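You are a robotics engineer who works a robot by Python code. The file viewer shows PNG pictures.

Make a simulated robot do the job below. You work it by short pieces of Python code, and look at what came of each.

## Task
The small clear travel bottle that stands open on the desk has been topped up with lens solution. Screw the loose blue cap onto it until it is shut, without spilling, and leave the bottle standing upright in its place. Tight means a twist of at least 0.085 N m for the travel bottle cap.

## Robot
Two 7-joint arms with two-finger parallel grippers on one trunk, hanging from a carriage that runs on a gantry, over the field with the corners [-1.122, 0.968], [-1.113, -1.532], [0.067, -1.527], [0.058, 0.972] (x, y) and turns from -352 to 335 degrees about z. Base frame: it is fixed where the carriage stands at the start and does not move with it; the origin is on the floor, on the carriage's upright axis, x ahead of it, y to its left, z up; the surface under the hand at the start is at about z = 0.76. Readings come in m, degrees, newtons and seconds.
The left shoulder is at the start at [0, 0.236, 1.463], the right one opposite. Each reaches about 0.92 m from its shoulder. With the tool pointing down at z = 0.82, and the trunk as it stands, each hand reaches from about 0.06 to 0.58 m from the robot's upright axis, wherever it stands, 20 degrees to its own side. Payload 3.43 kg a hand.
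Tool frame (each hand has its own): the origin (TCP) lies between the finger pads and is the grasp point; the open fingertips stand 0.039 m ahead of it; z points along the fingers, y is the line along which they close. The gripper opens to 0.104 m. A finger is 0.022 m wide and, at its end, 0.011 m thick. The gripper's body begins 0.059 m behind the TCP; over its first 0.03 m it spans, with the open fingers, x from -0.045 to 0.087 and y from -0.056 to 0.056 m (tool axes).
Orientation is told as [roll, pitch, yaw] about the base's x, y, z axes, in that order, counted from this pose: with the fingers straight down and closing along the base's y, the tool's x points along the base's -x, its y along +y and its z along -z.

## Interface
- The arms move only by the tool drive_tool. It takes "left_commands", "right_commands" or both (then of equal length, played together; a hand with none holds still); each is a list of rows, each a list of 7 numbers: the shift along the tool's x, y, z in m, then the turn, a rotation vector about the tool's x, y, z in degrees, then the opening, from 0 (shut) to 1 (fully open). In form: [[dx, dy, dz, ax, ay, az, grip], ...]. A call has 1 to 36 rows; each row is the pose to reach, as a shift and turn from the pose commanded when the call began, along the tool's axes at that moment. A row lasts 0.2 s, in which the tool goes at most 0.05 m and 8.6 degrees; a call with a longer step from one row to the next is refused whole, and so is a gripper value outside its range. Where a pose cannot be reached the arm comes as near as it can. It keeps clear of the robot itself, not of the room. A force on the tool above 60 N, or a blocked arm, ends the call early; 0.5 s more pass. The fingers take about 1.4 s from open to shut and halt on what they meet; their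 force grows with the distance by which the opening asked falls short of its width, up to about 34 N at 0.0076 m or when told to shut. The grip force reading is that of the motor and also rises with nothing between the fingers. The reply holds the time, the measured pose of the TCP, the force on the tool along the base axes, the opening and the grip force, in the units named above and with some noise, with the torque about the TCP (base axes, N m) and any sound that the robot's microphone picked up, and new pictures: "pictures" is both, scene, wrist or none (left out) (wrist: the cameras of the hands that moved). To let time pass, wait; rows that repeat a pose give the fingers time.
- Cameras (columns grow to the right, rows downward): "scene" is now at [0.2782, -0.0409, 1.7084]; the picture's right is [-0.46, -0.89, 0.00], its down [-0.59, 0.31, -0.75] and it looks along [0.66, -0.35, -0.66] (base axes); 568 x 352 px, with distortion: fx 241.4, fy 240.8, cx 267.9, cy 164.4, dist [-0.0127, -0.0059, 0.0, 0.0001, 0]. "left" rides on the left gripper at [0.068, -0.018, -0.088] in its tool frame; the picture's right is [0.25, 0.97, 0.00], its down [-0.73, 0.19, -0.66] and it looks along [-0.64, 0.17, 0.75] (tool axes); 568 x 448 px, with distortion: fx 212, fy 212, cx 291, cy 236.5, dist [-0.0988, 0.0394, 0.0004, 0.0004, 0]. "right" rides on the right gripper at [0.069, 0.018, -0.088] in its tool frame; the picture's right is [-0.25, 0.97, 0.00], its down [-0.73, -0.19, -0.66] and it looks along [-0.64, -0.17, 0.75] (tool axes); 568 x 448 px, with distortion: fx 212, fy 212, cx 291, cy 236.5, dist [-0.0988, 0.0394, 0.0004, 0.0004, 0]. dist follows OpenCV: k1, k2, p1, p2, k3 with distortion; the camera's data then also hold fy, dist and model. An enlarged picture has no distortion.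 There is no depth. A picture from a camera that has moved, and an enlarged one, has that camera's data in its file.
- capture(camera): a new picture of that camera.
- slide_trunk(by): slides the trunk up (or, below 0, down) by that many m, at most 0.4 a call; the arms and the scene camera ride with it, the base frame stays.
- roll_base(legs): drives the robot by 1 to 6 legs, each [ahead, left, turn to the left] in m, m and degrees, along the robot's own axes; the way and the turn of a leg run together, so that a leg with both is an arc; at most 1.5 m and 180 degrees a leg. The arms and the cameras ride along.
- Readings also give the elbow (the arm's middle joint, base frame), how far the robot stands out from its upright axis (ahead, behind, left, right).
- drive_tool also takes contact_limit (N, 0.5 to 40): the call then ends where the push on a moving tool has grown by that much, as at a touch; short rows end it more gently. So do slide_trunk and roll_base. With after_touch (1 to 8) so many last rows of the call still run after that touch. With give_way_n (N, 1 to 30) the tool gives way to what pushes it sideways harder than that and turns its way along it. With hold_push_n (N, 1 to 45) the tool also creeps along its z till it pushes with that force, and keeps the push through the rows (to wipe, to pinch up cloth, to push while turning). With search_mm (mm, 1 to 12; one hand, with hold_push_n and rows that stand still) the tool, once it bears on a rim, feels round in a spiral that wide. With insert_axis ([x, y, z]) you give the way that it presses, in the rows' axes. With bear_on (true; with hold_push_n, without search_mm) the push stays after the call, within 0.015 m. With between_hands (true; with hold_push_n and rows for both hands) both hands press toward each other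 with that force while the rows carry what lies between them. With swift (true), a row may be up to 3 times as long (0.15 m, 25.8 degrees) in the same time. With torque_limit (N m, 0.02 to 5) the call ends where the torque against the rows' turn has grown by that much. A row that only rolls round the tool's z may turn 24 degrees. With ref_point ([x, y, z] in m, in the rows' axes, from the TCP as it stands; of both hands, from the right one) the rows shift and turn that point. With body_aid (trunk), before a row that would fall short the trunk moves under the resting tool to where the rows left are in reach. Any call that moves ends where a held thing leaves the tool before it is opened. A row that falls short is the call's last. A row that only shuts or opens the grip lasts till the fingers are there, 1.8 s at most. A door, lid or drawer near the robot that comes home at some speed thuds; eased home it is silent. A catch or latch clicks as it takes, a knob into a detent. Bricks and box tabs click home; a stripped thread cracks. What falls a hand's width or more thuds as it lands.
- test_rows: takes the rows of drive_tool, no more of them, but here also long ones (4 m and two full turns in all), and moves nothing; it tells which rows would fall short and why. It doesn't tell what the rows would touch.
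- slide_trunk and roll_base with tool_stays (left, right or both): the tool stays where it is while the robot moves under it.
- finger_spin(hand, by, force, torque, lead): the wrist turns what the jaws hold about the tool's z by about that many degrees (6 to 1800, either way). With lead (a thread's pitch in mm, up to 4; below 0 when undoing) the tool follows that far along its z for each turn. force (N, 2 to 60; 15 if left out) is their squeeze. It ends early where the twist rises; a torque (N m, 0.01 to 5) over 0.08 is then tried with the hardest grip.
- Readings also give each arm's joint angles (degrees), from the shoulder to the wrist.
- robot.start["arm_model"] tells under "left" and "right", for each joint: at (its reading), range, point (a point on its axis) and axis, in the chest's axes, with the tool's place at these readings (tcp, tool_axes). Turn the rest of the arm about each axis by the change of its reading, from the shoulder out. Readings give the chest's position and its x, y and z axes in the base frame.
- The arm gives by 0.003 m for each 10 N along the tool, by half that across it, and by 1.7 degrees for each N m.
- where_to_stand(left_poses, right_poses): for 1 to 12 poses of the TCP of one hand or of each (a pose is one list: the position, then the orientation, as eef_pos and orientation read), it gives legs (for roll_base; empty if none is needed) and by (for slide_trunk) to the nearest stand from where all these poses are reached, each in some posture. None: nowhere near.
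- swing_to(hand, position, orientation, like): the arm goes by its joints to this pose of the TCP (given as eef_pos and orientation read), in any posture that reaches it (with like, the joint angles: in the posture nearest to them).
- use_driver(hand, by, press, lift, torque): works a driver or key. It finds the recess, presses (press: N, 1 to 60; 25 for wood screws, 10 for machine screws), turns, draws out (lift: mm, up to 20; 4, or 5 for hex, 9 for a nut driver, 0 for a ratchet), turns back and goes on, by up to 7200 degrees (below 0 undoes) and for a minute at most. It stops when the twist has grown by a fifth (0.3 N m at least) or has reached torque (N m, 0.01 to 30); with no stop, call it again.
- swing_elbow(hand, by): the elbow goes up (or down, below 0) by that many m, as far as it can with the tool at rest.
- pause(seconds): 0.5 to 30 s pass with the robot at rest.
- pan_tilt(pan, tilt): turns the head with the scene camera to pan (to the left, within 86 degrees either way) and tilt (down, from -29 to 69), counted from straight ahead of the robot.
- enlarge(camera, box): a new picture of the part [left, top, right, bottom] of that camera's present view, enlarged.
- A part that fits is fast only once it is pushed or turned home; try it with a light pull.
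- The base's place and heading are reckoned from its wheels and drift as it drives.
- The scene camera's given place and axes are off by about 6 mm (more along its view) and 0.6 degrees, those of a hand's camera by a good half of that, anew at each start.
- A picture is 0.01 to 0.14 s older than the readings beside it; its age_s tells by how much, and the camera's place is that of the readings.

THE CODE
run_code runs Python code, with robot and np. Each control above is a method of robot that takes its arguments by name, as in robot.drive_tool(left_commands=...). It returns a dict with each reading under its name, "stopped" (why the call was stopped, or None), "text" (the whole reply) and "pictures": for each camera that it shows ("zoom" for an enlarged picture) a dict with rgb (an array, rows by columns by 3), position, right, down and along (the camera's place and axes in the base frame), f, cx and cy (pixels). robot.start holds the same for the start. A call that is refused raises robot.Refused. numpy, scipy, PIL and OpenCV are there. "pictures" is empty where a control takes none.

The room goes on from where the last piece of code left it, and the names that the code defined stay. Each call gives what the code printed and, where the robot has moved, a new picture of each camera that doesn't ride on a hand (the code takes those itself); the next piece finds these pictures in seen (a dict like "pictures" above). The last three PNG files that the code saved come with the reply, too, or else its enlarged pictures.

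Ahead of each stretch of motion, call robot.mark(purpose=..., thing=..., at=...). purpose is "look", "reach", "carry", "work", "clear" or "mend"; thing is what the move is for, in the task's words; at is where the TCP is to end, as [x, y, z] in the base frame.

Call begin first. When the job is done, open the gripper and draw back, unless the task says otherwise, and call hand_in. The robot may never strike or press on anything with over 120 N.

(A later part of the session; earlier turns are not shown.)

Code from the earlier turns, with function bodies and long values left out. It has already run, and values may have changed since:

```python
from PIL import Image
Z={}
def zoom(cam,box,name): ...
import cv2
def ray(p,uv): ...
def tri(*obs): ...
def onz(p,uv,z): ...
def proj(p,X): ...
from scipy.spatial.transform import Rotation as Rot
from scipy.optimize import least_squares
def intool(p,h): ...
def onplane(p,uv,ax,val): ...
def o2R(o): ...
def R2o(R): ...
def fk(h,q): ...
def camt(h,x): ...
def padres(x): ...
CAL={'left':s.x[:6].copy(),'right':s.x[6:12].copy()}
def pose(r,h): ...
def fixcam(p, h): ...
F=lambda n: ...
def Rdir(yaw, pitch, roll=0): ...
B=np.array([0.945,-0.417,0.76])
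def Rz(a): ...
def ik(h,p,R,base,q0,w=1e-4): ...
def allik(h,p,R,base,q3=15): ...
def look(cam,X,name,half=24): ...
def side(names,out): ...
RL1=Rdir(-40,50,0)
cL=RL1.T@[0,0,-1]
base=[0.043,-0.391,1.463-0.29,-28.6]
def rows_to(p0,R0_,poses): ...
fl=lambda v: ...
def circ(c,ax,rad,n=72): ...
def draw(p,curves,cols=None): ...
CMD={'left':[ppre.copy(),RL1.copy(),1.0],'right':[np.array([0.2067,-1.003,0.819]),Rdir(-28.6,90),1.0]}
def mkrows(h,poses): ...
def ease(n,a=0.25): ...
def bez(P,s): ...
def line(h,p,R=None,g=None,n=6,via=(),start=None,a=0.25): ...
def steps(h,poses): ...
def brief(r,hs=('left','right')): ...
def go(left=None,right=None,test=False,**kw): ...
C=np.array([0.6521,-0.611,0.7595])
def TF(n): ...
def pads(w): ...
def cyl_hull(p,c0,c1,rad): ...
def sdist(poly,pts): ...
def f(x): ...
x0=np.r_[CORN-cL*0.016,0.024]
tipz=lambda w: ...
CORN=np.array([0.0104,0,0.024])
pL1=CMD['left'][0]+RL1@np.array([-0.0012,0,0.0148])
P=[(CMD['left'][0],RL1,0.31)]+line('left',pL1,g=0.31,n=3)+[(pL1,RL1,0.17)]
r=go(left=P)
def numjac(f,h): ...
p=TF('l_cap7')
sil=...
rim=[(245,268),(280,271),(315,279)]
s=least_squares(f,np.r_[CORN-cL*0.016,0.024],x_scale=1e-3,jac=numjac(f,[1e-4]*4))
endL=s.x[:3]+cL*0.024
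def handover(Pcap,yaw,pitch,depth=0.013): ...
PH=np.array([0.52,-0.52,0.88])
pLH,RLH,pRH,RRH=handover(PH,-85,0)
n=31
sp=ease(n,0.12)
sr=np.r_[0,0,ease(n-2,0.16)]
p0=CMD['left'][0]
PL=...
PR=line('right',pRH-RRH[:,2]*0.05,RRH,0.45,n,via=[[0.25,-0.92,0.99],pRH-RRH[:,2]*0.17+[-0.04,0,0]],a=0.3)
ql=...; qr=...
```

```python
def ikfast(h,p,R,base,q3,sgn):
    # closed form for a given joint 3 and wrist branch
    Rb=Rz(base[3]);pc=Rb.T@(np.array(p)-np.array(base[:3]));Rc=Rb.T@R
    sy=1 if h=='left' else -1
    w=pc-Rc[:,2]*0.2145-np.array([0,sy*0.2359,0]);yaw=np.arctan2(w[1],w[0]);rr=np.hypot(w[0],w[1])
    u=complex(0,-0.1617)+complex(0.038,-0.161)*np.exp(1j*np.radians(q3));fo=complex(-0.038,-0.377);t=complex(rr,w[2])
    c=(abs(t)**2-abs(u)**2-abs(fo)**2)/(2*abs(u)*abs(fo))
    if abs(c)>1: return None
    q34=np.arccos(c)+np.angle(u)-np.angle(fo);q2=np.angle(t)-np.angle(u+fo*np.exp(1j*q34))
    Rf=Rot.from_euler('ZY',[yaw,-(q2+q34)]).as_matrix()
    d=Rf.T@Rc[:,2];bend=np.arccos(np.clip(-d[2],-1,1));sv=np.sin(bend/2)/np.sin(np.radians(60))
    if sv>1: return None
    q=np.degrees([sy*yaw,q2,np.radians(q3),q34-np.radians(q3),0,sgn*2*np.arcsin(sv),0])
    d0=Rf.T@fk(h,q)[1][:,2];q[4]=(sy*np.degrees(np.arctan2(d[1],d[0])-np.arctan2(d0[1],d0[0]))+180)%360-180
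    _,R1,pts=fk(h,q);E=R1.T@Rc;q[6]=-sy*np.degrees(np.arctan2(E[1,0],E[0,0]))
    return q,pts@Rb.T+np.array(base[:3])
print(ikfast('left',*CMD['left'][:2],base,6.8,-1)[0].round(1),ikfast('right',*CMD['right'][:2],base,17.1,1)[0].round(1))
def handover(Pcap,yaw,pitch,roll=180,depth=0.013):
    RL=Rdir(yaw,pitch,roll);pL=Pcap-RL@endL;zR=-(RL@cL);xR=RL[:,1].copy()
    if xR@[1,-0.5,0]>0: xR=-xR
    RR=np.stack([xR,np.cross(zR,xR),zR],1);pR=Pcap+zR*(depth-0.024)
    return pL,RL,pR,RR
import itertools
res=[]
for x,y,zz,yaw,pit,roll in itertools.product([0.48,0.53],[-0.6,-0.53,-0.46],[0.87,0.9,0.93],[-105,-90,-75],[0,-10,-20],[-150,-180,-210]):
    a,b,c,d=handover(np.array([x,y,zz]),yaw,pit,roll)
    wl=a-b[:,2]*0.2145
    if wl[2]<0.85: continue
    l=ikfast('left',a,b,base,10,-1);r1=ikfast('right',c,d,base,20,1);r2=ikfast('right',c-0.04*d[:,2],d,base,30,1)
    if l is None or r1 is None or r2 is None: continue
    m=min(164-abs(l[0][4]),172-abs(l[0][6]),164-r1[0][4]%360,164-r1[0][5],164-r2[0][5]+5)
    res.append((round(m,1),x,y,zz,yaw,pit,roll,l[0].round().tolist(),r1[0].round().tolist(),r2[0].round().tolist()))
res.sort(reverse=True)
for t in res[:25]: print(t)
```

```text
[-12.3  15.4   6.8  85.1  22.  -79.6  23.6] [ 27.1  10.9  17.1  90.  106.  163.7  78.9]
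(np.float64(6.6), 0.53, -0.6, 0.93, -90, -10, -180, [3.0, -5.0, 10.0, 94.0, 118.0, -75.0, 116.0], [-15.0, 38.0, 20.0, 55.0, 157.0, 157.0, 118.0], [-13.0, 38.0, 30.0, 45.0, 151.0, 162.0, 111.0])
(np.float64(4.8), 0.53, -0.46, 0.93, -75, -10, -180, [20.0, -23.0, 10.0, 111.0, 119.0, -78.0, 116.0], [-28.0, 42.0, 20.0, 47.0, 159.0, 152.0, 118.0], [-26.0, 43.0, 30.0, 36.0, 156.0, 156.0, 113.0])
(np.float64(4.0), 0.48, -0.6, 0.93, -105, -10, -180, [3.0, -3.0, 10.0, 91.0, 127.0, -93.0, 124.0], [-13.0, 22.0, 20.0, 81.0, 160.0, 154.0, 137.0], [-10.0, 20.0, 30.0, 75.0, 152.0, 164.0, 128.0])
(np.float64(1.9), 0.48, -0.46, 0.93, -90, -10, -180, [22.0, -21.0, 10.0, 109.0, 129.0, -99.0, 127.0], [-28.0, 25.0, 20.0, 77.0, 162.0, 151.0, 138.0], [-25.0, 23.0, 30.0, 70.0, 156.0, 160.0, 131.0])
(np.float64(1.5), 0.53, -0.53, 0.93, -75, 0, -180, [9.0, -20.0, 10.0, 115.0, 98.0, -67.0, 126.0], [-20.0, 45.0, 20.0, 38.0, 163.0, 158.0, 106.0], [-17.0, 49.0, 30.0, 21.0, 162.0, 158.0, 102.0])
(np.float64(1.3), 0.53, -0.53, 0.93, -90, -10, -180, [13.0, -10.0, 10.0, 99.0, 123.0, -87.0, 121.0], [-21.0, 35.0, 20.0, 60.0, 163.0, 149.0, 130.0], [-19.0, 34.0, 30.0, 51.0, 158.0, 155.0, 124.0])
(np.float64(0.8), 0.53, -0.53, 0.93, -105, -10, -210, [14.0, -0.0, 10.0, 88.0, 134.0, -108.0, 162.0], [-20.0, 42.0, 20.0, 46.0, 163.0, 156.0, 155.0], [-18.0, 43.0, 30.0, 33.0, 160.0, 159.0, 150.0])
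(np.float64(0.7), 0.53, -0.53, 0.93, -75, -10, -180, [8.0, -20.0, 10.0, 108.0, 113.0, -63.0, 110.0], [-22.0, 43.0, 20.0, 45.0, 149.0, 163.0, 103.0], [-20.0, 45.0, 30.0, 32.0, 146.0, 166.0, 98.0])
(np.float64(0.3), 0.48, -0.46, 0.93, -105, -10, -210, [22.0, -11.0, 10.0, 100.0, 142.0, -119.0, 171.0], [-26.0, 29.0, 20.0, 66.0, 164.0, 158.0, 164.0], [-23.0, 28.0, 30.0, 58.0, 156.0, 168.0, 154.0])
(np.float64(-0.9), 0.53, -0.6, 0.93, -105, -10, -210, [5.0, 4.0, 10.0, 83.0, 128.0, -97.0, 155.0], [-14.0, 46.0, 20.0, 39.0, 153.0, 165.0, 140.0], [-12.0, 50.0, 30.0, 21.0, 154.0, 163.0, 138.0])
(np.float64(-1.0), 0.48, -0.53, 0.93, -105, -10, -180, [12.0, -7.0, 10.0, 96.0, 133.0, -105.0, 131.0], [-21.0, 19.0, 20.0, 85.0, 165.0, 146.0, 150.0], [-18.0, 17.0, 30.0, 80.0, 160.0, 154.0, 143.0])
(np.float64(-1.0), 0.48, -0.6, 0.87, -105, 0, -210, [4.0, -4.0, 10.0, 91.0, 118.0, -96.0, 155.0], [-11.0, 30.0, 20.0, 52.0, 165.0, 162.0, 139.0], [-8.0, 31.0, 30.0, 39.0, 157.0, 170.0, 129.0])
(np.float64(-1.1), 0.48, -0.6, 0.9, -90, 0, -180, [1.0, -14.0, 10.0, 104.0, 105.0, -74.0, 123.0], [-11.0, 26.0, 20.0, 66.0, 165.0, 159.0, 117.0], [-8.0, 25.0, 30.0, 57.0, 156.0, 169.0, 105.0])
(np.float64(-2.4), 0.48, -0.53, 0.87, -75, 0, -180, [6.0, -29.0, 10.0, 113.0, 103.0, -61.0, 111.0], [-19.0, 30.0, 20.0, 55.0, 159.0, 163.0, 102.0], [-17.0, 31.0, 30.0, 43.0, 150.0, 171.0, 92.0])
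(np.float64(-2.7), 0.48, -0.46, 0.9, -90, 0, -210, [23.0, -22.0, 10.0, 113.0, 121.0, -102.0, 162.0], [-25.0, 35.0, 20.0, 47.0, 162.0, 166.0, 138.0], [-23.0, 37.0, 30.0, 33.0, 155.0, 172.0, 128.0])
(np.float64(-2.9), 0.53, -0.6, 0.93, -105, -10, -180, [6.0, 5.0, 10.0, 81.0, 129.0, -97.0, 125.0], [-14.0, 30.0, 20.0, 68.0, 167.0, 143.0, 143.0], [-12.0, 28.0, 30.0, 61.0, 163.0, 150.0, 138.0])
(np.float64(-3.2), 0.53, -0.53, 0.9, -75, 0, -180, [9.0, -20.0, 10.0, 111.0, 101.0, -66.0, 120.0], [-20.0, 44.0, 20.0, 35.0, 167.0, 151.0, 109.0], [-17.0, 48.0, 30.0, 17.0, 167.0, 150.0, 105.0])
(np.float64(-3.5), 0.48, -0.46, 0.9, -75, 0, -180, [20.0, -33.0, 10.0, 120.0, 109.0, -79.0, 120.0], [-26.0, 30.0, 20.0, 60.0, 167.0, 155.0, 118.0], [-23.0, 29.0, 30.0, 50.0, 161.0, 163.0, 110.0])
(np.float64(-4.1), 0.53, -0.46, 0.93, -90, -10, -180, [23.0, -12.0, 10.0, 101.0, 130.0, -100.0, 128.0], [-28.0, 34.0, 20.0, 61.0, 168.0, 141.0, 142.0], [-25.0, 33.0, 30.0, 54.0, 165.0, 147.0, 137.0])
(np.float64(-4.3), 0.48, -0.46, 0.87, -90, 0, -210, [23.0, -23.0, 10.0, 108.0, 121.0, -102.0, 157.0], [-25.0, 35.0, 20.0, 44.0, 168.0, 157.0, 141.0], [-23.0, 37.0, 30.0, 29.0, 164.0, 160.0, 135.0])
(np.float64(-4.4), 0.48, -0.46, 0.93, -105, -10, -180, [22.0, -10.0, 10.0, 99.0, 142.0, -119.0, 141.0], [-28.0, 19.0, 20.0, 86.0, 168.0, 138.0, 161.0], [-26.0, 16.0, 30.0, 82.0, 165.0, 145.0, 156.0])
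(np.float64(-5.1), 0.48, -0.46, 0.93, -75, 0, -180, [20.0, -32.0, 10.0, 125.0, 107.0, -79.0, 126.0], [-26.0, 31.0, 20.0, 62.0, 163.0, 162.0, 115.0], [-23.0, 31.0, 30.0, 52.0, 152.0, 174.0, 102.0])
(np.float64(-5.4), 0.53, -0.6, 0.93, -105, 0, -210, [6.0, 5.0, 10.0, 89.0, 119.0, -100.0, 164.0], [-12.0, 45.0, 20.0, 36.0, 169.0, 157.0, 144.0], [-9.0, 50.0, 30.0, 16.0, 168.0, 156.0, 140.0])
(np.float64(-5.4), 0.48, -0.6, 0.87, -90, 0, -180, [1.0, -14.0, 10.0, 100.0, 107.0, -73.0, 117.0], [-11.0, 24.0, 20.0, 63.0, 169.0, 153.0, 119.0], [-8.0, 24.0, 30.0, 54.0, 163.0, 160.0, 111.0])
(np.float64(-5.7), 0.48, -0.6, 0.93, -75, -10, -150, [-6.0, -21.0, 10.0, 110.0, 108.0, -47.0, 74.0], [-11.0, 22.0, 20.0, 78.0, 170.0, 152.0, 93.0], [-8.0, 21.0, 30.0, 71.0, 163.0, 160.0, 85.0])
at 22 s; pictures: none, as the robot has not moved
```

```python
res=[]
for x,y,zz,yaw,pit,roll in itertools.product([0.52,0.55,0.58],[-0.6,-0.53,-0.46],[0.93,0.95,0.97,0.99],[-115,-105,-95,-85],[-10,-15,-20,-25],[-165,-180,-195]):
    a,b,c,d=handover(np.array([x,y,zz]),yaw,pit,roll)
    wl=a-b[:,2]*0.2145
    if wl[2]<0.853: continue
    l=ikfast('left',a,b,base,10,-1);r1=ikfast('right',c,d,base,20,1);r2=ikfast('right',c-0.04*d[:,2],d,base,30,1)
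    if l is None or r1 is None or r2 is None: continue
    m=min(164-abs(l[0][4]),172-abs(l[0][6]),164-r1[0][4]%360,164-r1[0][5],164-r2[0][5]+3)
    res.append((round(float(m),1),x,y,zz,yaw,pit,roll,l[0].round().tolist(),r1[0].round().tolist(),r2[0].round().tolist()))
res.sort(reverse=True)
for t in res[:8]: print(t)
print()
for t in [t for t in res if t[1]<0.56 and t[3]<0.96][:10]: print(t)
```

```text
(15.6, 0.55, -0.46, 0.99, -95, -25, -165, [20.0, -4.0, 10.0, 93.0, 145.0, -100.0, 112.0], [-33.0, 37.0, 20.0, 70.0, 148.0, 144.0, 136.0], [-31.0, 35.0, 30.0, 65.0, 143.0, 151.0, 130.0])
(15.4, 0.58, -0.46, 0.99, -85, -25, -180, [20.0, -6.0, 10.0, 95.0, 140.0, -88.0, 118.0], [-32.0, 56.0, 20.0, 38.0, 149.0, 146.0, 131.0], [-31.0, 57.0, 30.0, 26.0, 148.0, 147.0, 129.0])
(15.2, 0.55, -0.53, 0.97, -105, -25, -165, [12.0, 6.0, 10.0, 78.0, 148.0, -105.0, 111.0], [-27.0, 32.0, 20.0, 75.0, 149.0, 142.0, 141.0], [-25.0, 30.0, 30.0, 71.0, 144.0, 149.0, 135.0])
(14.8, 0.58, -0.53, 0.99, -105, -25, -180, [13.0, 10.0, 10.0, 75.0, 148.0, -105.0, 128.0], [-26.0, 47.0, 20.0, 53.0, 147.0, 147.0, 145.0], [-25.0, 47.0, 30.0, 46.0, 143.0, 152.0, 141.0])
(14.5, 0.58, -0.46, 0.99, -95, -25, -180, [21.0, 1.0, 10.0, 87.0, 146.0, -101.0, 127.0], [-32.0, 51.0, 20.0, 46.0, 150.0, 144.0, 143.0], [-31.0, 51.0, 30.0, 37.0, 147.0, 148.0, 139.0])
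(14.4, 0.58, -0.53, 0.97, -105, -25, -195, [13.0, 10.0, 10.0, 73.0, 149.0, -107.0, 141.0], [-26.0, 54.0, 20.0, 37.0, 150.0, 148.0, 152.0], [-24.0, 57.0, 30.0, 23.0, 150.0, 148.0, 151.0])
(14.3, 0.52, -0.53, 0.99, -115, -20, -165, [11.0, 8.0, 10.0, 81.0, 149.0, -115.0, 125.0], [-26.0, 26.0, 20.0, 89.0, 150.0, 142.0, 152.0], [-25.0, 23.0, 30.0, 85.0, 144.0, 151.0, 146.0])
(14.0, 0.55, -0.6, 0.97, -105, -25, -165, [4.0, 10.0, 10.0, 72.0, 144.0, -96.0, 102.0], [-20.0, 34.0, 20.0, 74.0, 148.0, 145.0, 132.0], [-18.0, 31.0, 30.0, 69.0, 143.0, 153.0, 126.0])

(9.4, 0.55, -0.53, 0.95, -85, -15, -180, [12.0, -10.0, 10.0, 98.0, 125.0, -79.0, 115.0], [-23.0, 44.0, 20.0, 50.0, 154.0, 154.0, 121.0], [-21.0, 44.0, 30.0, 39.0, 150.0, 158.0, 116.0])
(9.2, 0.55, -0.6, 0.95, -95, -15, -180, [5.0, 2.0, 10.0, 86.0, 127.0, -83.0, 116.0], [-16.0, 41.0, 20.0, 54.0, 155.0, 153.0, 126.0], [-14.0, 41.0, 30.0, 45.0, 151.0, 158.0, 120.0])
(8.8, 0.55, -0.46, 0.95, -85, -15, -195, [22.0, -13.0, 10.0, 102.0, 130.0, -91.0, 138.0], [-30.0, 53.0, 20.0, 32.0, 155.0, 152.0, 135.0], [-28.0, 59.0, 30.0, 12.0, 158.0, 147.0, 134.0])
(7.7, 0.55, -0.6, 0.95, -105, -15, -195, [6.0, 8.0, 10.0, 78.0, 134.0, -97.0, 138.0], [-16.0, 44.0, 20.0, 48.0, 154.0, 156.0, 141.0], [-14.0, 45.0, 30.0, 37.0, 151.0, 159.0, 136.0])
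(7.6, 0.55, -0.53, 0.95, -95, -15, -195, [13.0, -3.0, 10.0, 92.0, 131.0, -93.0, 138.0], [-23.0, 47.0, 20.0, 43.0, 153.0, 156.0, 137.0], [-21.0, 49.0, 30.0, 30.0, 151.0, 158.0, 133.0])
(6.9, 0.55, -0.6, 0.95, -85, -10, -180, [3.0, -5.0, 10.0, 97.0, 114.0, -69.0, 116.0], [-16.0, 47.0, 20.0, 42.0, 155.0, 157.0, 111.0], [-13.0, 49.0, 30.0, 29.0, 153.0, 158.0, 108.0])
(6.3, 0.55, -0.6, 0.93, -95, -10, -195, [5.0, 1.0, 10.0, 87.0, 122.0, -84.0, 134.0], [-15.0, 49.0, 20.0, 34.0, 158.0, 154.0, 130.0], [-13.0, 54.0, 30.0, 16.0, 159.0, 151.0, 128.0])
(6.0, 0.52, -0.53, 0.95, -105, -15, -180, [13.0, -1.0, 10.0, 88.0, 138.0, -105.0, 131.0], [-23.0, 29.0, 20.0, 75.0, 158.0, 147.0, 148.0], [-20.0, 27.0, 30.0, 69.0, 153.0, 155.0, 141.0])
(5.8, 0.55, -0.6, 0.93, -85, -10, -180, [3.0, -5.0, 10.0, 94.0, 115.0, -69.0, 113.0], [-16.0, 46.0, 20.0, 42.0, 158.0, 153.0, 114.0], [-13.0, 48.0, 30.0, 28.0, 157.0, 154.0, 110.0])
(5.4, 0.52, -0.46, 0.95, -95, -15, -180, [22.0, -10.0, 10.0, 99.0, 137.0, -104.0, 131.0], [-30.0, 33.0, 20.0, 69.0, 159.0, 147.0, 144.0], [-27.0, 31.0, 30.0, 63.0, 154.0, 154.0, 138.0])
at 22 s; pictures: none, as the robot has not moved
```

```python
PH=np.array([0.55,-0.53,0.965])
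pLH,RLH,pRH,RRH=handover(PH,-90,-21,-175)
n=30
sp=ease(n,0.15);sr=np.r_[0,ease(n-1,0.14)]
p0=CMD['left'][0]
PL=[(bez([p0,p0+[-0.04,0.035,0.14],pLH+[0.02,-0.02,0.0],pLH],a),Rdir(-40-50*b,50-71*b,-175*b),0.17) for a,b in zip(sp,sr)]
def fkw(h,q):
    p,R,_=fk(h,q);Rb=Rz(base[3]);return Rb@p+np.array(base[:3]),Rb@R
def jpath(h,p,R,g,n,q3a,q3b,sgn,a=0.3,q7=None):
    qa=ikfast(h,*CMD[h][:2],base,q3a,sgn)[0];qb=ikfast(h,p,R,base,q3b,sgn)[0]
    ea=CMD[h][0]-fkw(h,qa)[0];eb=p-fkw(h,qb)[0];out=[]
    for s in ease(n,a):
        x,M=fkw(h,qa+(qb-qa)*s);M=Rot.from_matrix(M).as_matrix();out.append((x+ea*(1-s)+eb*s,M,g))
    out[-1]=(p,R,g);print(qa.round(),qb.round());return out
PR=jpath('right',pRH-RRH[:,2]*0.04,RRH,0.42,n,17,25,1)
go(left=PL+[PL[-1]],right=PR+[(pRH,RRH,0.42)],test=True)
print(steps('left',PL),steps('right',PR))
for i in list(range(0,n,3))+[n-1]:
    ql,pl=ikfast('left',*PL[i][:2],base,10,-1)
    print(i,PL[i][0].round(3),ql.round(),'wr',pl[5].round(2),'cam',(PL[i][0]+PL[i][1]@[.09,-.018,-.09]).round(2),'|',PR[i][0].round(3))
```

```text
[ 27.  11.  17.  90. 106. 164.  79.] [-23.  42.  25.  56. 140. 163. 115.]
[(np.float64(0.0148), np.float64(8.25)), (np.float64(0.04), np.float64(2.2))] every row is in reach
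(np.float64(0.0148), np.float64(8.25)) (np.float64(0.0313), np.float64(2.2))
0 [ 0.647 -0.606  0.796] [-12.  14.  10.  84.  22. -80.  24.] wr [ 0.54 -0.52  0.96] cam [ 0.54 -0.54  0.81] | [ 0.208 -1.003  0.819]
3 [ 0.639 -0.599  0.822] [-12.  11.  10.  90.  24. -80.  29.] wr [ 0.53 -0.5   0.98] cam [ 0.53 -0.54  0.83] | [ 0.23  -0.996  0.824]
6 [ 0.625 -0.586  0.859] [ -9.   6.  10. 100.  30. -76.  39.] wr [ 0.51 -0.46  0.99] cam [ 0.51 -0.54  0.86] | [ 0.276 -0.977  0.836]
9 [ 0.612 -0.573  0.888] [ -6.   0.  10. 106.  39. -70.  48.] wr [ 0.5  -0.42  1.  ] cam [ 0.49 -0.54  0.89] | [ 0.342 -0.938  0.856]
12 [ 0.6   -0.56   0.909] [ -2.  -4.  10. 110.  51. -65.  56.] wr [ 0.5  -0.39  0.99] cam [ 0.48 -0.53  0.93] | [ 0.407 -0.883  0.88 ]
15 [ 0.588 -0.547  0.924] [  2.  -7.  10. 111.  68. -63.  62.] wr [ 0.5  -0.36  0.97] cam [ 0.47 -0.51  0.96] | [ 0.461 -0.816  0.907]
18 [ 0.577 -0.535  0.933] [  6.  -9.  10. 109.  86. -64.  69.] wr [ 0.51 -0.33  0.95] cam [ 0.48 -0.48  0.99] | [ 0.504 -0.74   0.937]
21 [ 0.567 -0.524  0.938] [  9.  -9.  10. 105. 104. -69.  79.] wr [ 0.52 -0.31  0.92] cam [ 0.5  -0.44  1.01] | [ 0.532 -0.659  0.969]
24 [ 0.558 -0.514  0.94 ] [ 11.  -8.  10.  99. 120. -76.  93.] wr [ 0.54 -0.31  0.89] cam [ 0.52 -0.41  1.01] | [ 0.544 -0.596  0.993]
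27 [ 0.552 -0.508  0.94 ] [ 11.  -6.  10.  94. 132. -83. 107.] wr [ 0.55 -0.31  0.87] cam [ 0.55 -0.39  1.  ] | [ 0.547 -0.561  1.007]
29 [ 0.551 -0.507  0.94 ] [ 11.  -5.  10.  93. 134. -85. 110.] wr [ 0.55 -0.31  0.86] cam [ 0.56 -0.39  0.99] | [ 0.547 -0.555  1.009]
at 22 s; pictures: scene
```

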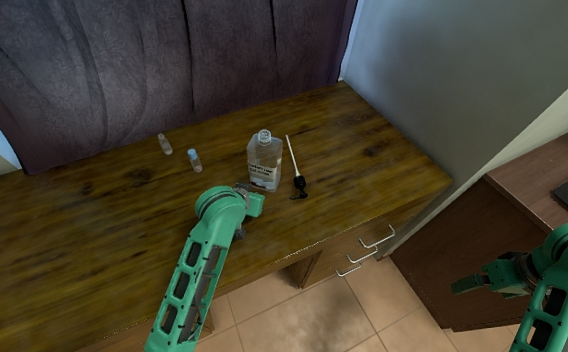

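```python
robot.mark(purpose='carry',thing='loose blue cap',at=fl(pLH))
r=go(left=PL,right=PR)
look('left',PH,'l_h1',70);look('right',PH,'r_h1',60);look('scene',PH,'s_h1',40)
def capcurves(end,ax): return [circ(end,ax,0.0114),circ(end+ax*0.024,ax,0.0114)]
Image.fromarray(np.hstack([draw(F(n),capcurves(PH,RRH[:,2])) for n in ('l_h1','r_h1')])).save('a.png')
side(['l_h1_full','r_h1_full'],'b.png')
```

```text
t 28.5 stopped None
left [0.5513, -0.5075, 0.9404] [-167.0, 68.6, -76.2] F [-0.5, -0.3, -0.2] M [0.02, 0.01, -0.01] w 0.0224 16.6 q [11.4, 0.9, -2.0, 98.6, 134.1, -84.8, 110.6] cmd [ 0.5513 -0.5066  0.9403] [-167.2   68.4  -76.3]
right [0.5474, -0.554, 1.0104] [28.6, -4.5, 1.8] F [-0.6, 0.1, -0.5] M [0.02, -0.01, 0.0] w 0.043 0.1 q [-23.0, 42.0, 24.6, 56.0, 140.3, 162.6, 115.5] cmd [ 0.5471 -0.5548  1.0095] [28.9 -4.7  1.8]
>> left joints allow a turn about the tool's z of: [280.0, -60.0]
>> right joints allow a turn about the tool's z of: [50.0, -300.0]
at 28 s; pictures: scene, s_h1.png, a.png, b.png
```

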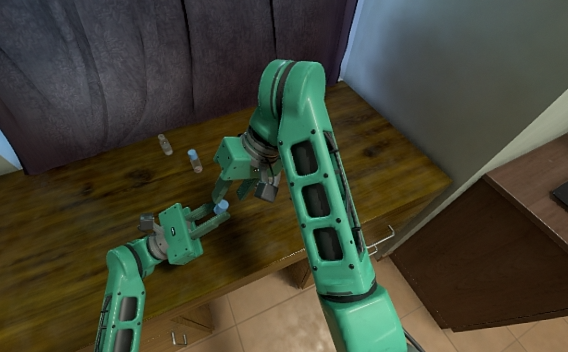

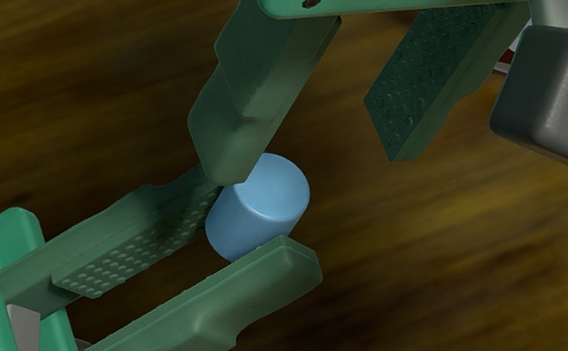

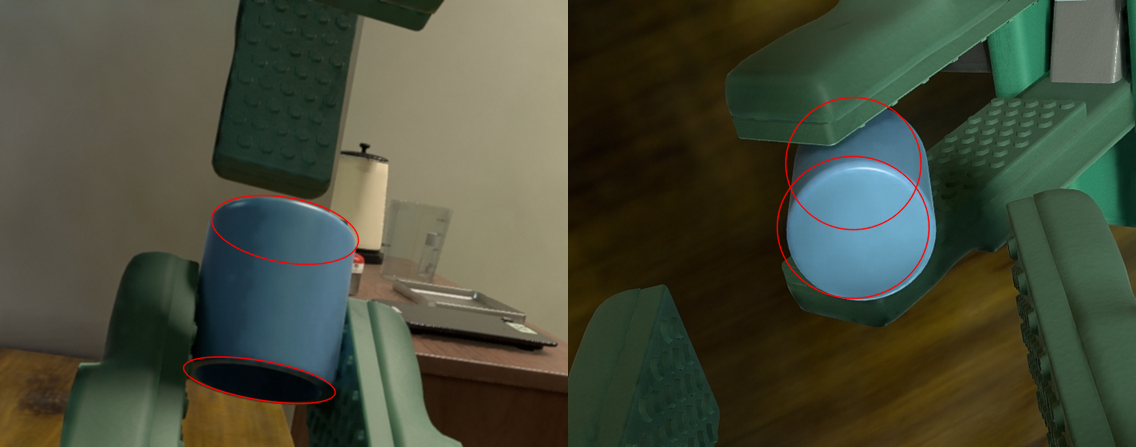

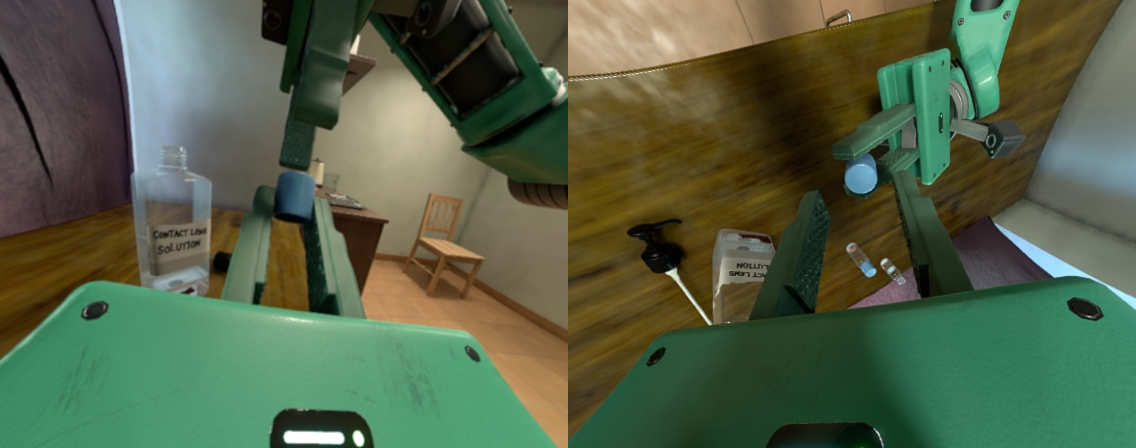

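```python
def CF(n,pr=None):
    h='right' if n[0]=='r' else 'left';t,R=pr or CMD[h][:2];c=camt(h,CAL[h]);q=dict(Z[n])
    q.update(position=t+R@c['position'],right=R@c['right'],down=R@c['down'],along=R@c['along']);return q
def toW(h,X): return CMD[h][0]+np.array(X)@CMD[h][1].T
def toT(h,X): return (np.array(X)-CMD[h][0])@CMD[h][1]
look('left',PH-RRH[:,2]*0.008,'l_h1',70);look('right',PH,'r_h1',45)
for n in ('l_h1','r_h1'):
    cur=capcurves(PH,RRH[:,2])+[toW('left',x) for x in pads2] if False else None
def pads(w):
    t=tipz(w);return [np.array([[.0104,s*w/2,t],[-.0104,s*w/2,t],[-.0104,s*w/2,t-.0684],[.0104,s*w/2,t-.0684]]) for s in (1,-1)]
def big(p,k=2):
    q=dict(p);q['rgb']=cv2.resize(p['rgb'],None,fx=k,fy=k,interpolation=cv2.INTER_CUBIC);q['f']=p['f']*k;q['cx']=(p['cx']+.5)*k-.5;q['cy']=(p['cy']+.5)*k-.5
    if 'fy' in q:q['fy']=p['fy']*k
    return q
def bright(p,g=0.7):
    q=dict(p);q['rgb']=(255*(p['rgb']/255.)**g).astype(np.uint8);return q
cur=capcurves(PH,RRH[:,2])+[toW('left',x) for x in pads(0.0226)]+[toW('right',x) for x in pads(0.0435)]
for n,o in (('l_h1','a.png'),('r_h1','b.png')):
    Image.fromarray(draw(big(bright(CF(n))),cur)).save(o)
look('right',toW('left',[0.06,-0.018,-0.09]),'r_lcam',70)
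HP={h:[CMD[h][0].copy(),CMD[h][1].copy()] for h in CMD}
```

```text
at 28 s; pictures: a.png, b.png, r_lcam.png
```

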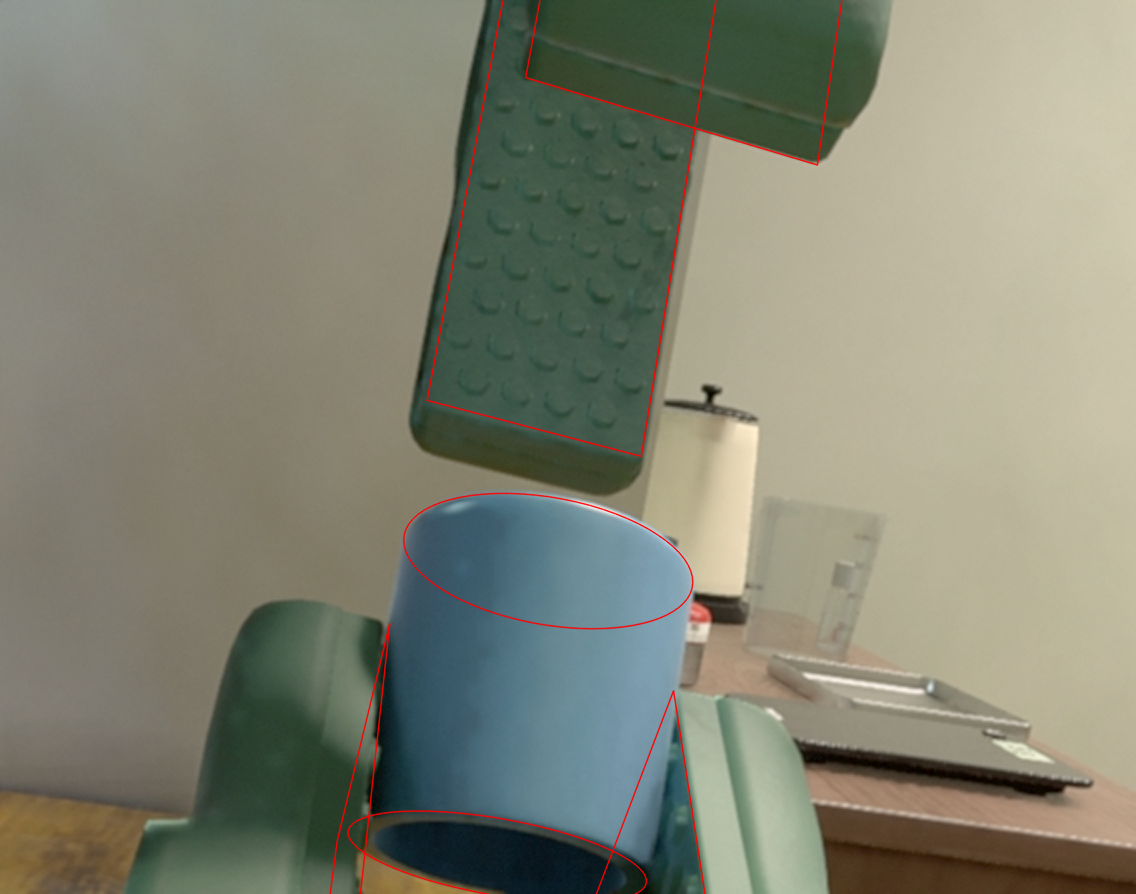

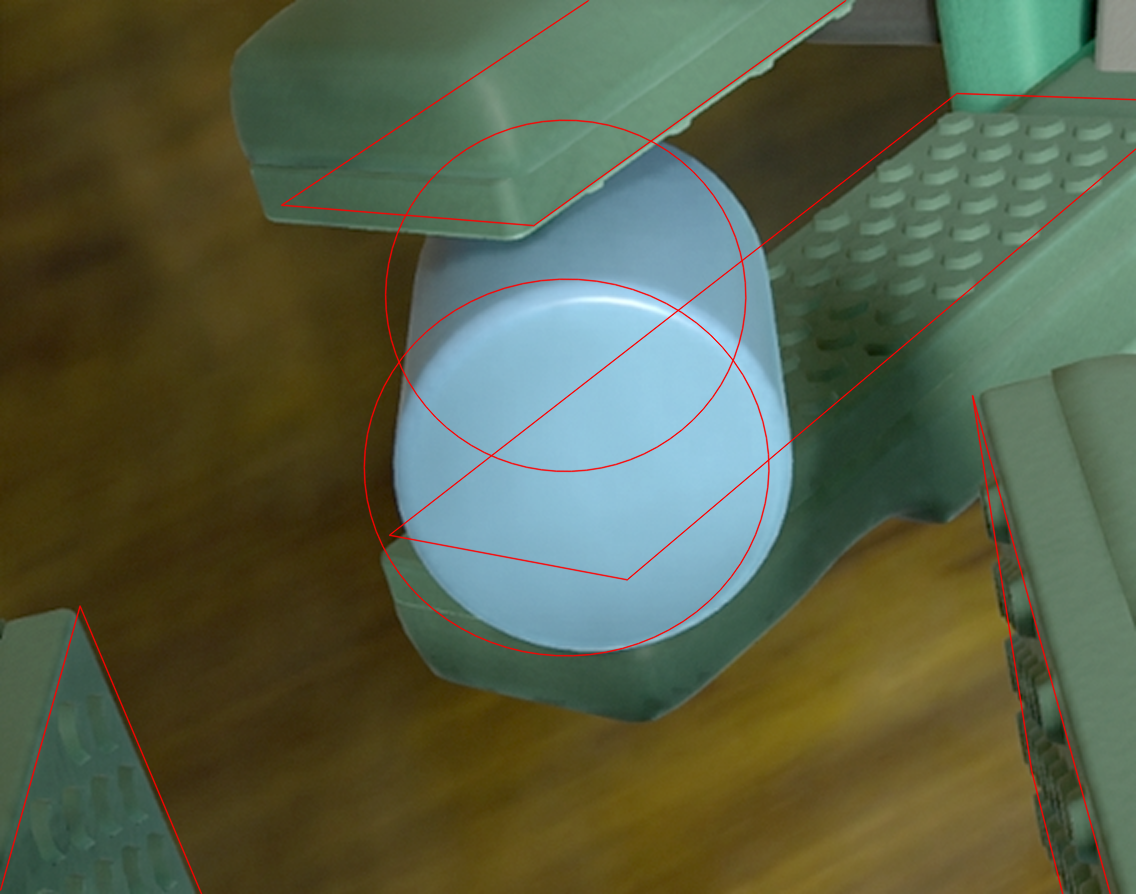

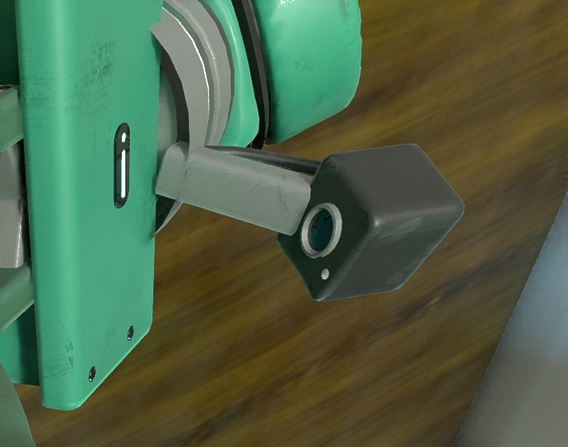

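```python
pRH2=pRH+RRH[:,1]*0.0014
robot.mark(purpose='reach',thing='loose blue cap',at=fl(pRH2))
P=line('right',pRH2,g=0.36,n=5)
r=go(right=P+[(pRH2,RRH,0.16)])
look('left',PH+RRH[:,2]*0.008,'l_h2',70);look('right',PH+RRH[:,2]*0.008,'r_h2',70);look('scene',PH,'s_h2',40)
```

```text
t 31.5 stopped None
left [0.5516, -0.5076, 0.941] [-166.9, 68.5, -76.1] F [-0.9, -1.3, 0.2] M [-0.05, 0.06, 0.02] w 0.0224 16.8 q [11.3, 0.8, -2.0, 98.7, 134.1, -84.6, 110.4] cmd [ 0.5513 -0.5066  0.9403] [-167.2   68.4  -76.3]
right [0.5493, -0.5339, 0.9768] [29.1, -4.7, 1.9] F [0.2, 0.7, 0.0] M [0.1, -0.12, -0.11] w 0.0228 20.4 q [-24.7, 41.1, 18.4, 60.8, 148.1, 153.3, 123.9] cmd [ 0.5493 -0.5341  0.9753] [28.9 -4.7  1.8]
>> right joints allow a turn about the tool's z of: [50.0, -300.0]
at 32 s; pictures: scene, l_h2.png, r_h2.png, s_h2.png
```

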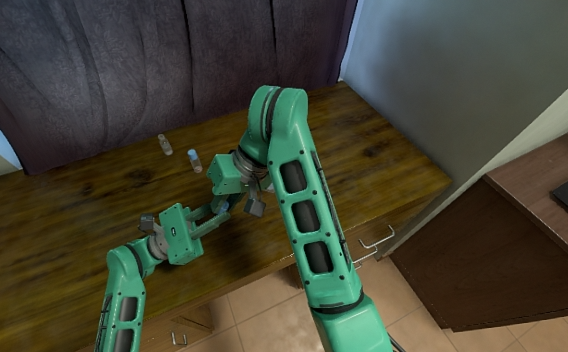

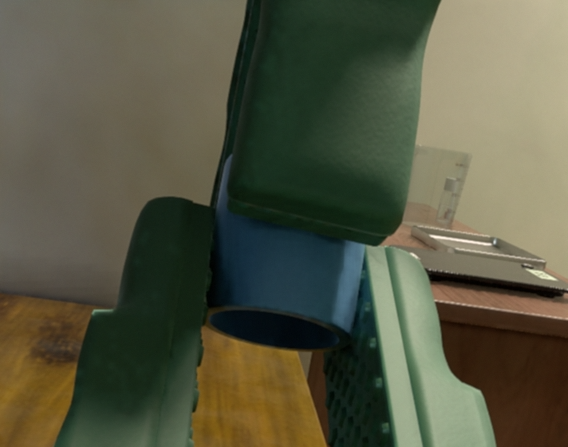

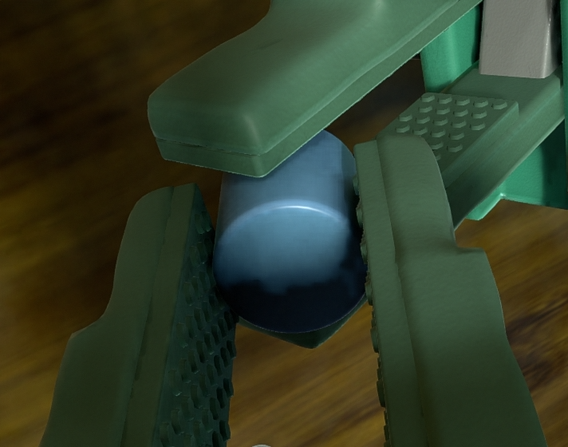

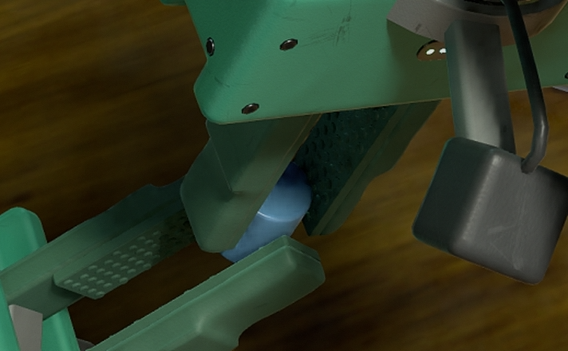

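```python
look('right',B+[0,0,0.04],'r_bot4',24)
def box(c,M,h):
    s=[(-1,-1,-1),(1,-1,-1),(1,1,-1),(-1,1,-1),(-1,-1,-1),(-1,-1,1),(1,-1,1),(1,-1,-1),(1,-1,1),(1,1,1),(1,1,-1),(1,1,1),(-1,1,1),(-1,1,-1),(-1,1,1),(-1,-1,1)]
    return np.array(c)+(np.array(s)*h)@np.array(M).T
def handboxes(h):
    c=camt(h,np.zeros(6));M=np.stack([c['right'],c['down'],c['along']],1)
    return [(c['position']-c['along']*0.016,M,np.array([.014,.014,.014])),(np.array([0,0,-0.078]),np.eye(3),np.array([.016,.056,.021])),(np.array([-0.03,0,-0.082]),np.eye(3),np.array([.015,.02,.022]))]
cur=[HP['left'][0]+box(*b)@HP['left'][1].T for b in handboxes('left')]+[HP['left'][0]+circ([0,0,zz],[0,0,1],rr)@HP['left'][1].T for zz,rr in ((-0.11,0.032),(-0.1445,0.04),(-0.2145,0.05))]
Image.fromarray(draw(CF('r_lcam',HP['right']),cur)).save('a.png')
look('scene',toW('left',[0,0,-0.15]),'s_lh3',75)
Image.fromarray(draw(big(Z['s_lh3']),cur)).save('b.png')
```

```text
at 32 s; pictures: a.png, s_lh3.png, b.png
```

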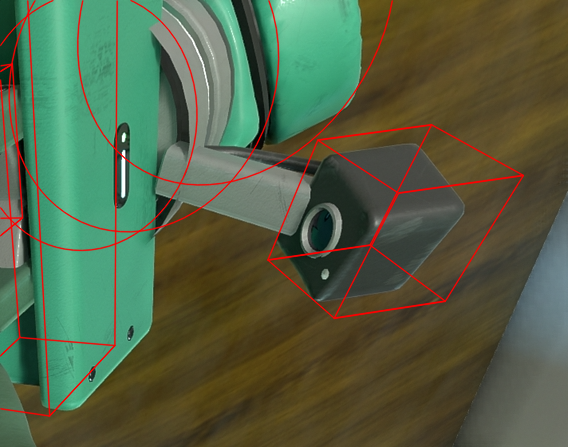

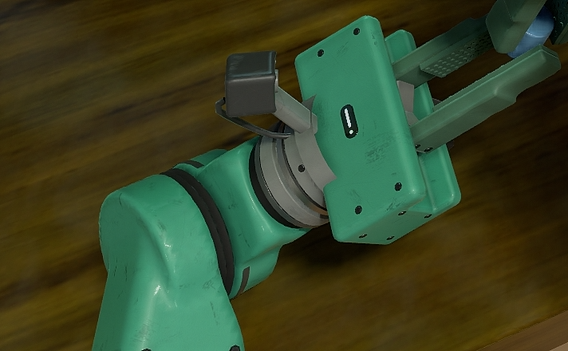

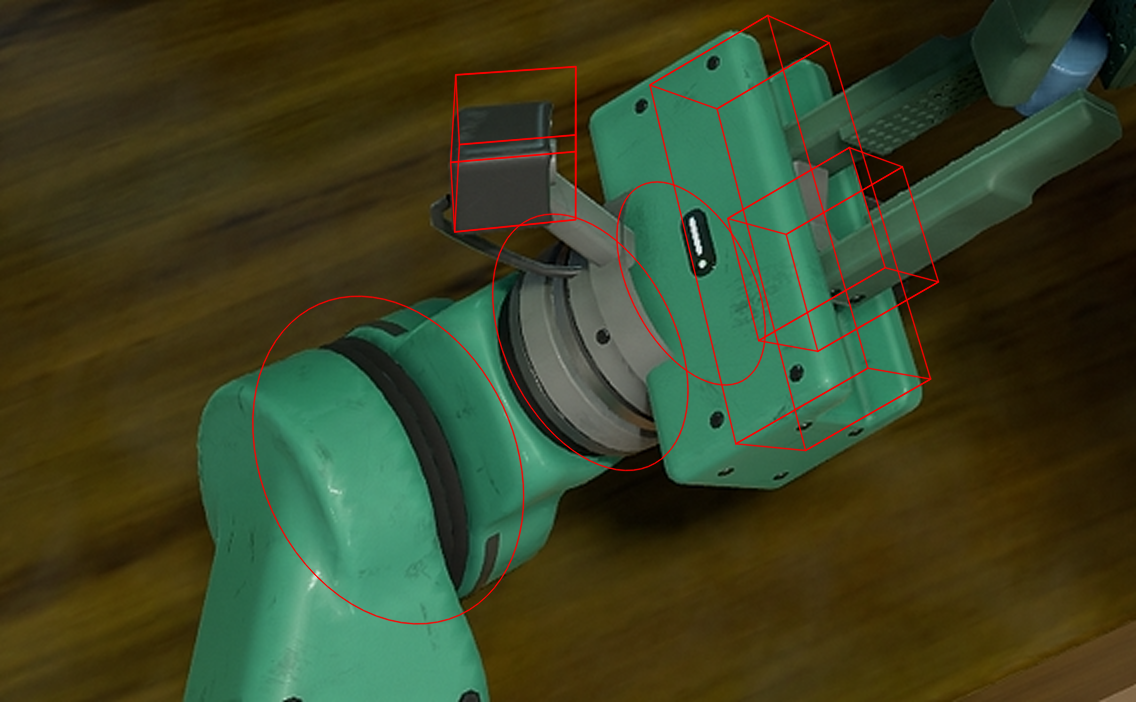

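```python
print(tri((F('l_bot3'),(281,368)),(F('r_bot'),(309,362))),tri((F('l_bot3'),(281,368)),(Z['s_bot3'],(220,92))),tri((F('l_bot3'),(281,368)),(Z['s_bot1'],(251,139))))
BP=[(0,0.0135),(0.004,0.014),(0.052,0.014),(0.062,0.0102),(0.079,0.0088)]
def botcurves(b,ax=np.array([0,0,1.])): return [circ(b+ax*h,ax,rr) for h,rr in BP]
B=np.array([0.9486,-0.4164,0.76])
Image.fromarray(np.hstack([draw(F(n),botcurves(B)) for n in ('l_bot3','r_bot4')])).save('a.png')
side(['l_bot3','r_bot4'],'b.png')
```

```text
(array([ 0.9444, -0.4165,  0.8416]), [0.0001, 0.0001]) (array([ 0.9433, -0.413 ,  0.8417]), [0.0035, 0.0035]) (array([ 0.9371, -0.4143,  0.8429]), [0.0031, 0.0031])
at 32 s; pictures: a.png, b.png
```

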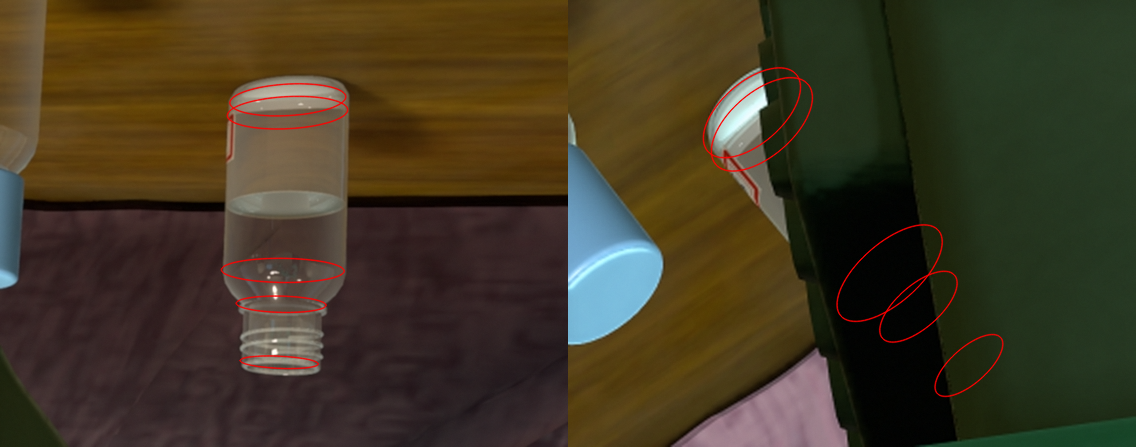

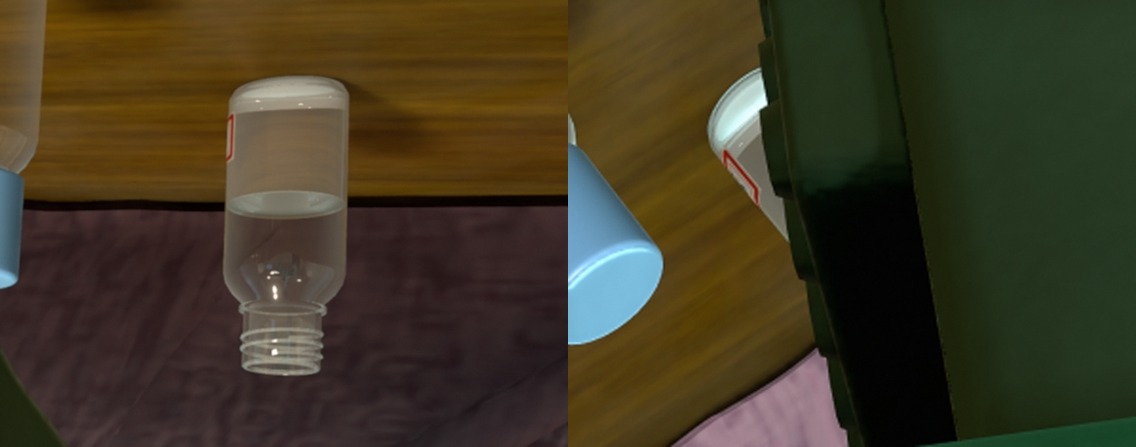

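```python
B=np.array([0.945,-0.4165,0.7597])
BP=[(0,0.012),(0.004,0.0138),(0.055,0.0138),(0.064,0.0102),(0.082,0.0089)]
RL2=Rdir(-28,14,180);pL2=B+[0,0,0.039]-RL2[:,2]*0.011
W=np.array([0.56,-0.48,0.78]);RLW=Rdir(-52,14,180);pLW=W+[0,0,0.039]-RLW[:,2]*0.011
pre2=pL2-RL2[:,2]*0.065+[0,0,0.005]
n=20;p0=CMD['left'][0].copy()
sp=ease(n,0.3);sr=np.r_[0,0,0,ease(n-3,0.25)]
PL=[(p0,RLH,0.42)]+[(bez([p0,p0-RLH[:,2]*0.08,p0-RLH[:,2]*0.14+[0.03,0,0],pre2+[-0.12,0.04,0.04],pre2],a),Rdir(-90+62*b,-21+35*b,-175-5*b),0.55) for a,b in zip(sp,sr)]
pRW=W+[0,0,0.082+0.035+0.03]
k=9
PR=[tuple(CMD['right'])]*k+line('right',pRW,Rdir(55,90),None,n+1-k)
go(left=PL+[(pL2,RL2,0.55)],right=PR+[PR[-1]],test=True)
print(steps('left',PL),steps('right',PR))
for i in range(0,n+1,2):
    ql,pl=ikfast('left',*PL[i][:2],base,10,-1)
    print(i,PL[i][0].round(3),ql.round(),'wr',pl[5].round(3),'el',pl[3].round(2),'|',PR[i][0].round(3))
```

```text
[(np.float64(0.0664), np.float64(5.63)), (np.float64(0.0081), np.float64(6.57))] every row is in reach
(np.float64(0.0383), np.float64(5.63)) (np.float64(0.0081), np.float64(6.57))
0 [ 0.551 -0.507  0.94 ] [ 11.  -5.  10.  93. 134. -85. 110.] wr [ 0.55  -0.306  0.863] el [ 0.19 -0.19  0.85] | [ 0.549 -0.534  0.975]
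2 [ 0.551 -0.499  0.938] [ 12.  -6.  10.  93. 135. -86. 111.] wr [ 0.551 -0.299  0.86 ] el [ 0.19 -0.19  0.85] | [ 0.549 -0.534  0.975]
4 [ 0.553 -0.479  0.93 ] [ 15.  -7.  10.  93. 136. -89. 112.] wr [ 0.55  -0.278  0.854] el [ 0.18 -0.19  0.85] | [ 0.549 -0.534  0.975]
6 [ 0.564 -0.448  0.917] [ 20.  -9.  10.  94. 134. -89. 113.] wr [ 0.544 -0.245  0.85 ] el [ 0.17 -0.19  0.85] | [ 0.549 -0.534  0.975]
8 [ 0.591 -0.416  0.902] [ 24. -11.  10.  97. 126. -84. 112.] wr [ 0.539 -0.213  0.854] el [ 0.16 -0.18  0.85] | [ 0.549 -0.534  0.975]
10 [ 0.635 -0.39   0.887] [ 27.  -9.  10.  96. 116. -76. 112.] wr [ 0.549 -0.195  0.859] el [ 0.17 -0.18  0.85] | [ 0.55  -0.53   0.972]
12 [ 0.696 -0.373  0.871] [ 27.  -4.  10.  91. 105. -65. 112.] wr [ 0.577 -0.194  0.863] el [ 0.2  -0.18  0.85] | [ 0.552 -0.519  0.962]
14 [ 0.769 -0.366  0.853] [ 25.   4.  10.  82.  93. -52. 114.] wr [ 0.621 -0.21   0.866] el [ 0.24 -0.19  0.86] | [ 0.555 -0.507  0.951]
16 [ 0.832 -0.371  0.837] [ 22.  12.  10.  72.  77. -38. 121.] wr [ 0.662 -0.243  0.869] el [ 0.29 -0.2   0.88] | [ 0.557 -0.495  0.94 ]
18 [ 0.868 -0.378  0.826] [ 19.  18.  10.  64.  61. -30. 132.] wr [ 0.687 -0.273  0.873] el [ 0.31 -0.21  0.9 ] | [ 0.559 -0.484  0.931]
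20 [ 0.88  -0.382  0.822] [ 18.  21.  10.  61.  54. -27. 137.] wr [ 0.696 -0.284  0.874] el [ 0.32 -0.22  0.9 ] | [ 0.56  -0.48   0.927]
at 32 s; pictures: scene
```

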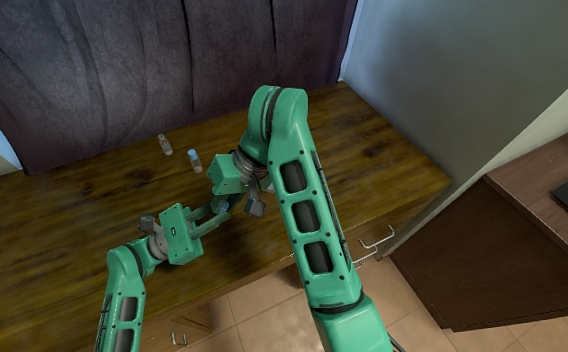

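```python
robot.mark(purpose='clear',thing='loose blue cap',at=fl(CMD['left'][0]))
r=go(left=PL[:1])
robot.mark(purpose='reach',thing='small clear travel bottle',at=fl(pL2))
r=go(left=PL[1:],right=PR[1:])
look('left',B+[0,0,0.045],'l_bot5',75);look('right',toW('right',[0,0,0.023]),'r_cap5',50)
Image.fromarray(draw(big(CF('l_bot5')),botcurves(B))).save('a.png')
Image.fromarray(draw(big(bright(TF('r_cap5'))),[circ([0,0,0.011],[0,0,1],0.0112),circ([0,0,0.035],[0,0,1],0.0112)]+pads(0.0228))).save('b.png')
side(['l_bot5_full','r_cap5_full'],'c.png')
```

```text
t 32.5 stopped None
left [0.5517, -0.5074, 0.941] [-166.9, 68.5, -76.1] F [0.2, -0.5, 0.4] M [0.0, 0.01, -0.01] w 0.0436 0.1 q [11.3, 0.8, -2.0, 98.7, 134.1, -84.7, 110.4] cmd [ 0.5513 -0.5066  0.9403] [-167.2   68.4  -76.3]
right [0.5493, -0.5339, 0.9768] [28.9, -4.7, 1.8] F [-0.1, 0.5, 0.3] M [0.0, 0.04, -0.01] w 0.0228 19.9 q [-24.8, 41.2, 18.5, 60.7, 147.8, 153.5, 123.7] cmd [ 0.5493 -0.5341  0.9753] [28.9 -4.7  1.8]
>> left joints allow a turn about the tool's z of: [280.0, -60.0]
t 37.7 stopped None
left [0.8803, -0.3823, 0.8243] [-0.8, 76.0, 151.4] F [-0.3, -0.4, 0.4] M [0.0, -0.04, 0.0] w 0.0567 0.1 q [18.1, 24.2, 1.9, 65.6, 53.9, -27.0, 137.8] cmd [ 0.8799 -0.3819  0.8221] [ -0.  76. 152.]
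right [0.5605, -0.4811, 0.9272] [-0.2, -0.1, 54.9] F [0.5, -0.3, -0.2] M [0.01, 0.03, 0.0] w 0.0228 19.9 q [-39.2, 44.3, 24.4, 43.1, 121.6, 145.5, 77.5] cmd [ 0.56  -0.48   0.927] [-0.  0. 55.]
>> left joints allow a turn about the tool's z of: [310.0, -80.0]
>> right joints allow a turn about the tool's z of: [100.0, -260.0]
at 38 s; pictures: scene, a.png, b.png, c.png
```

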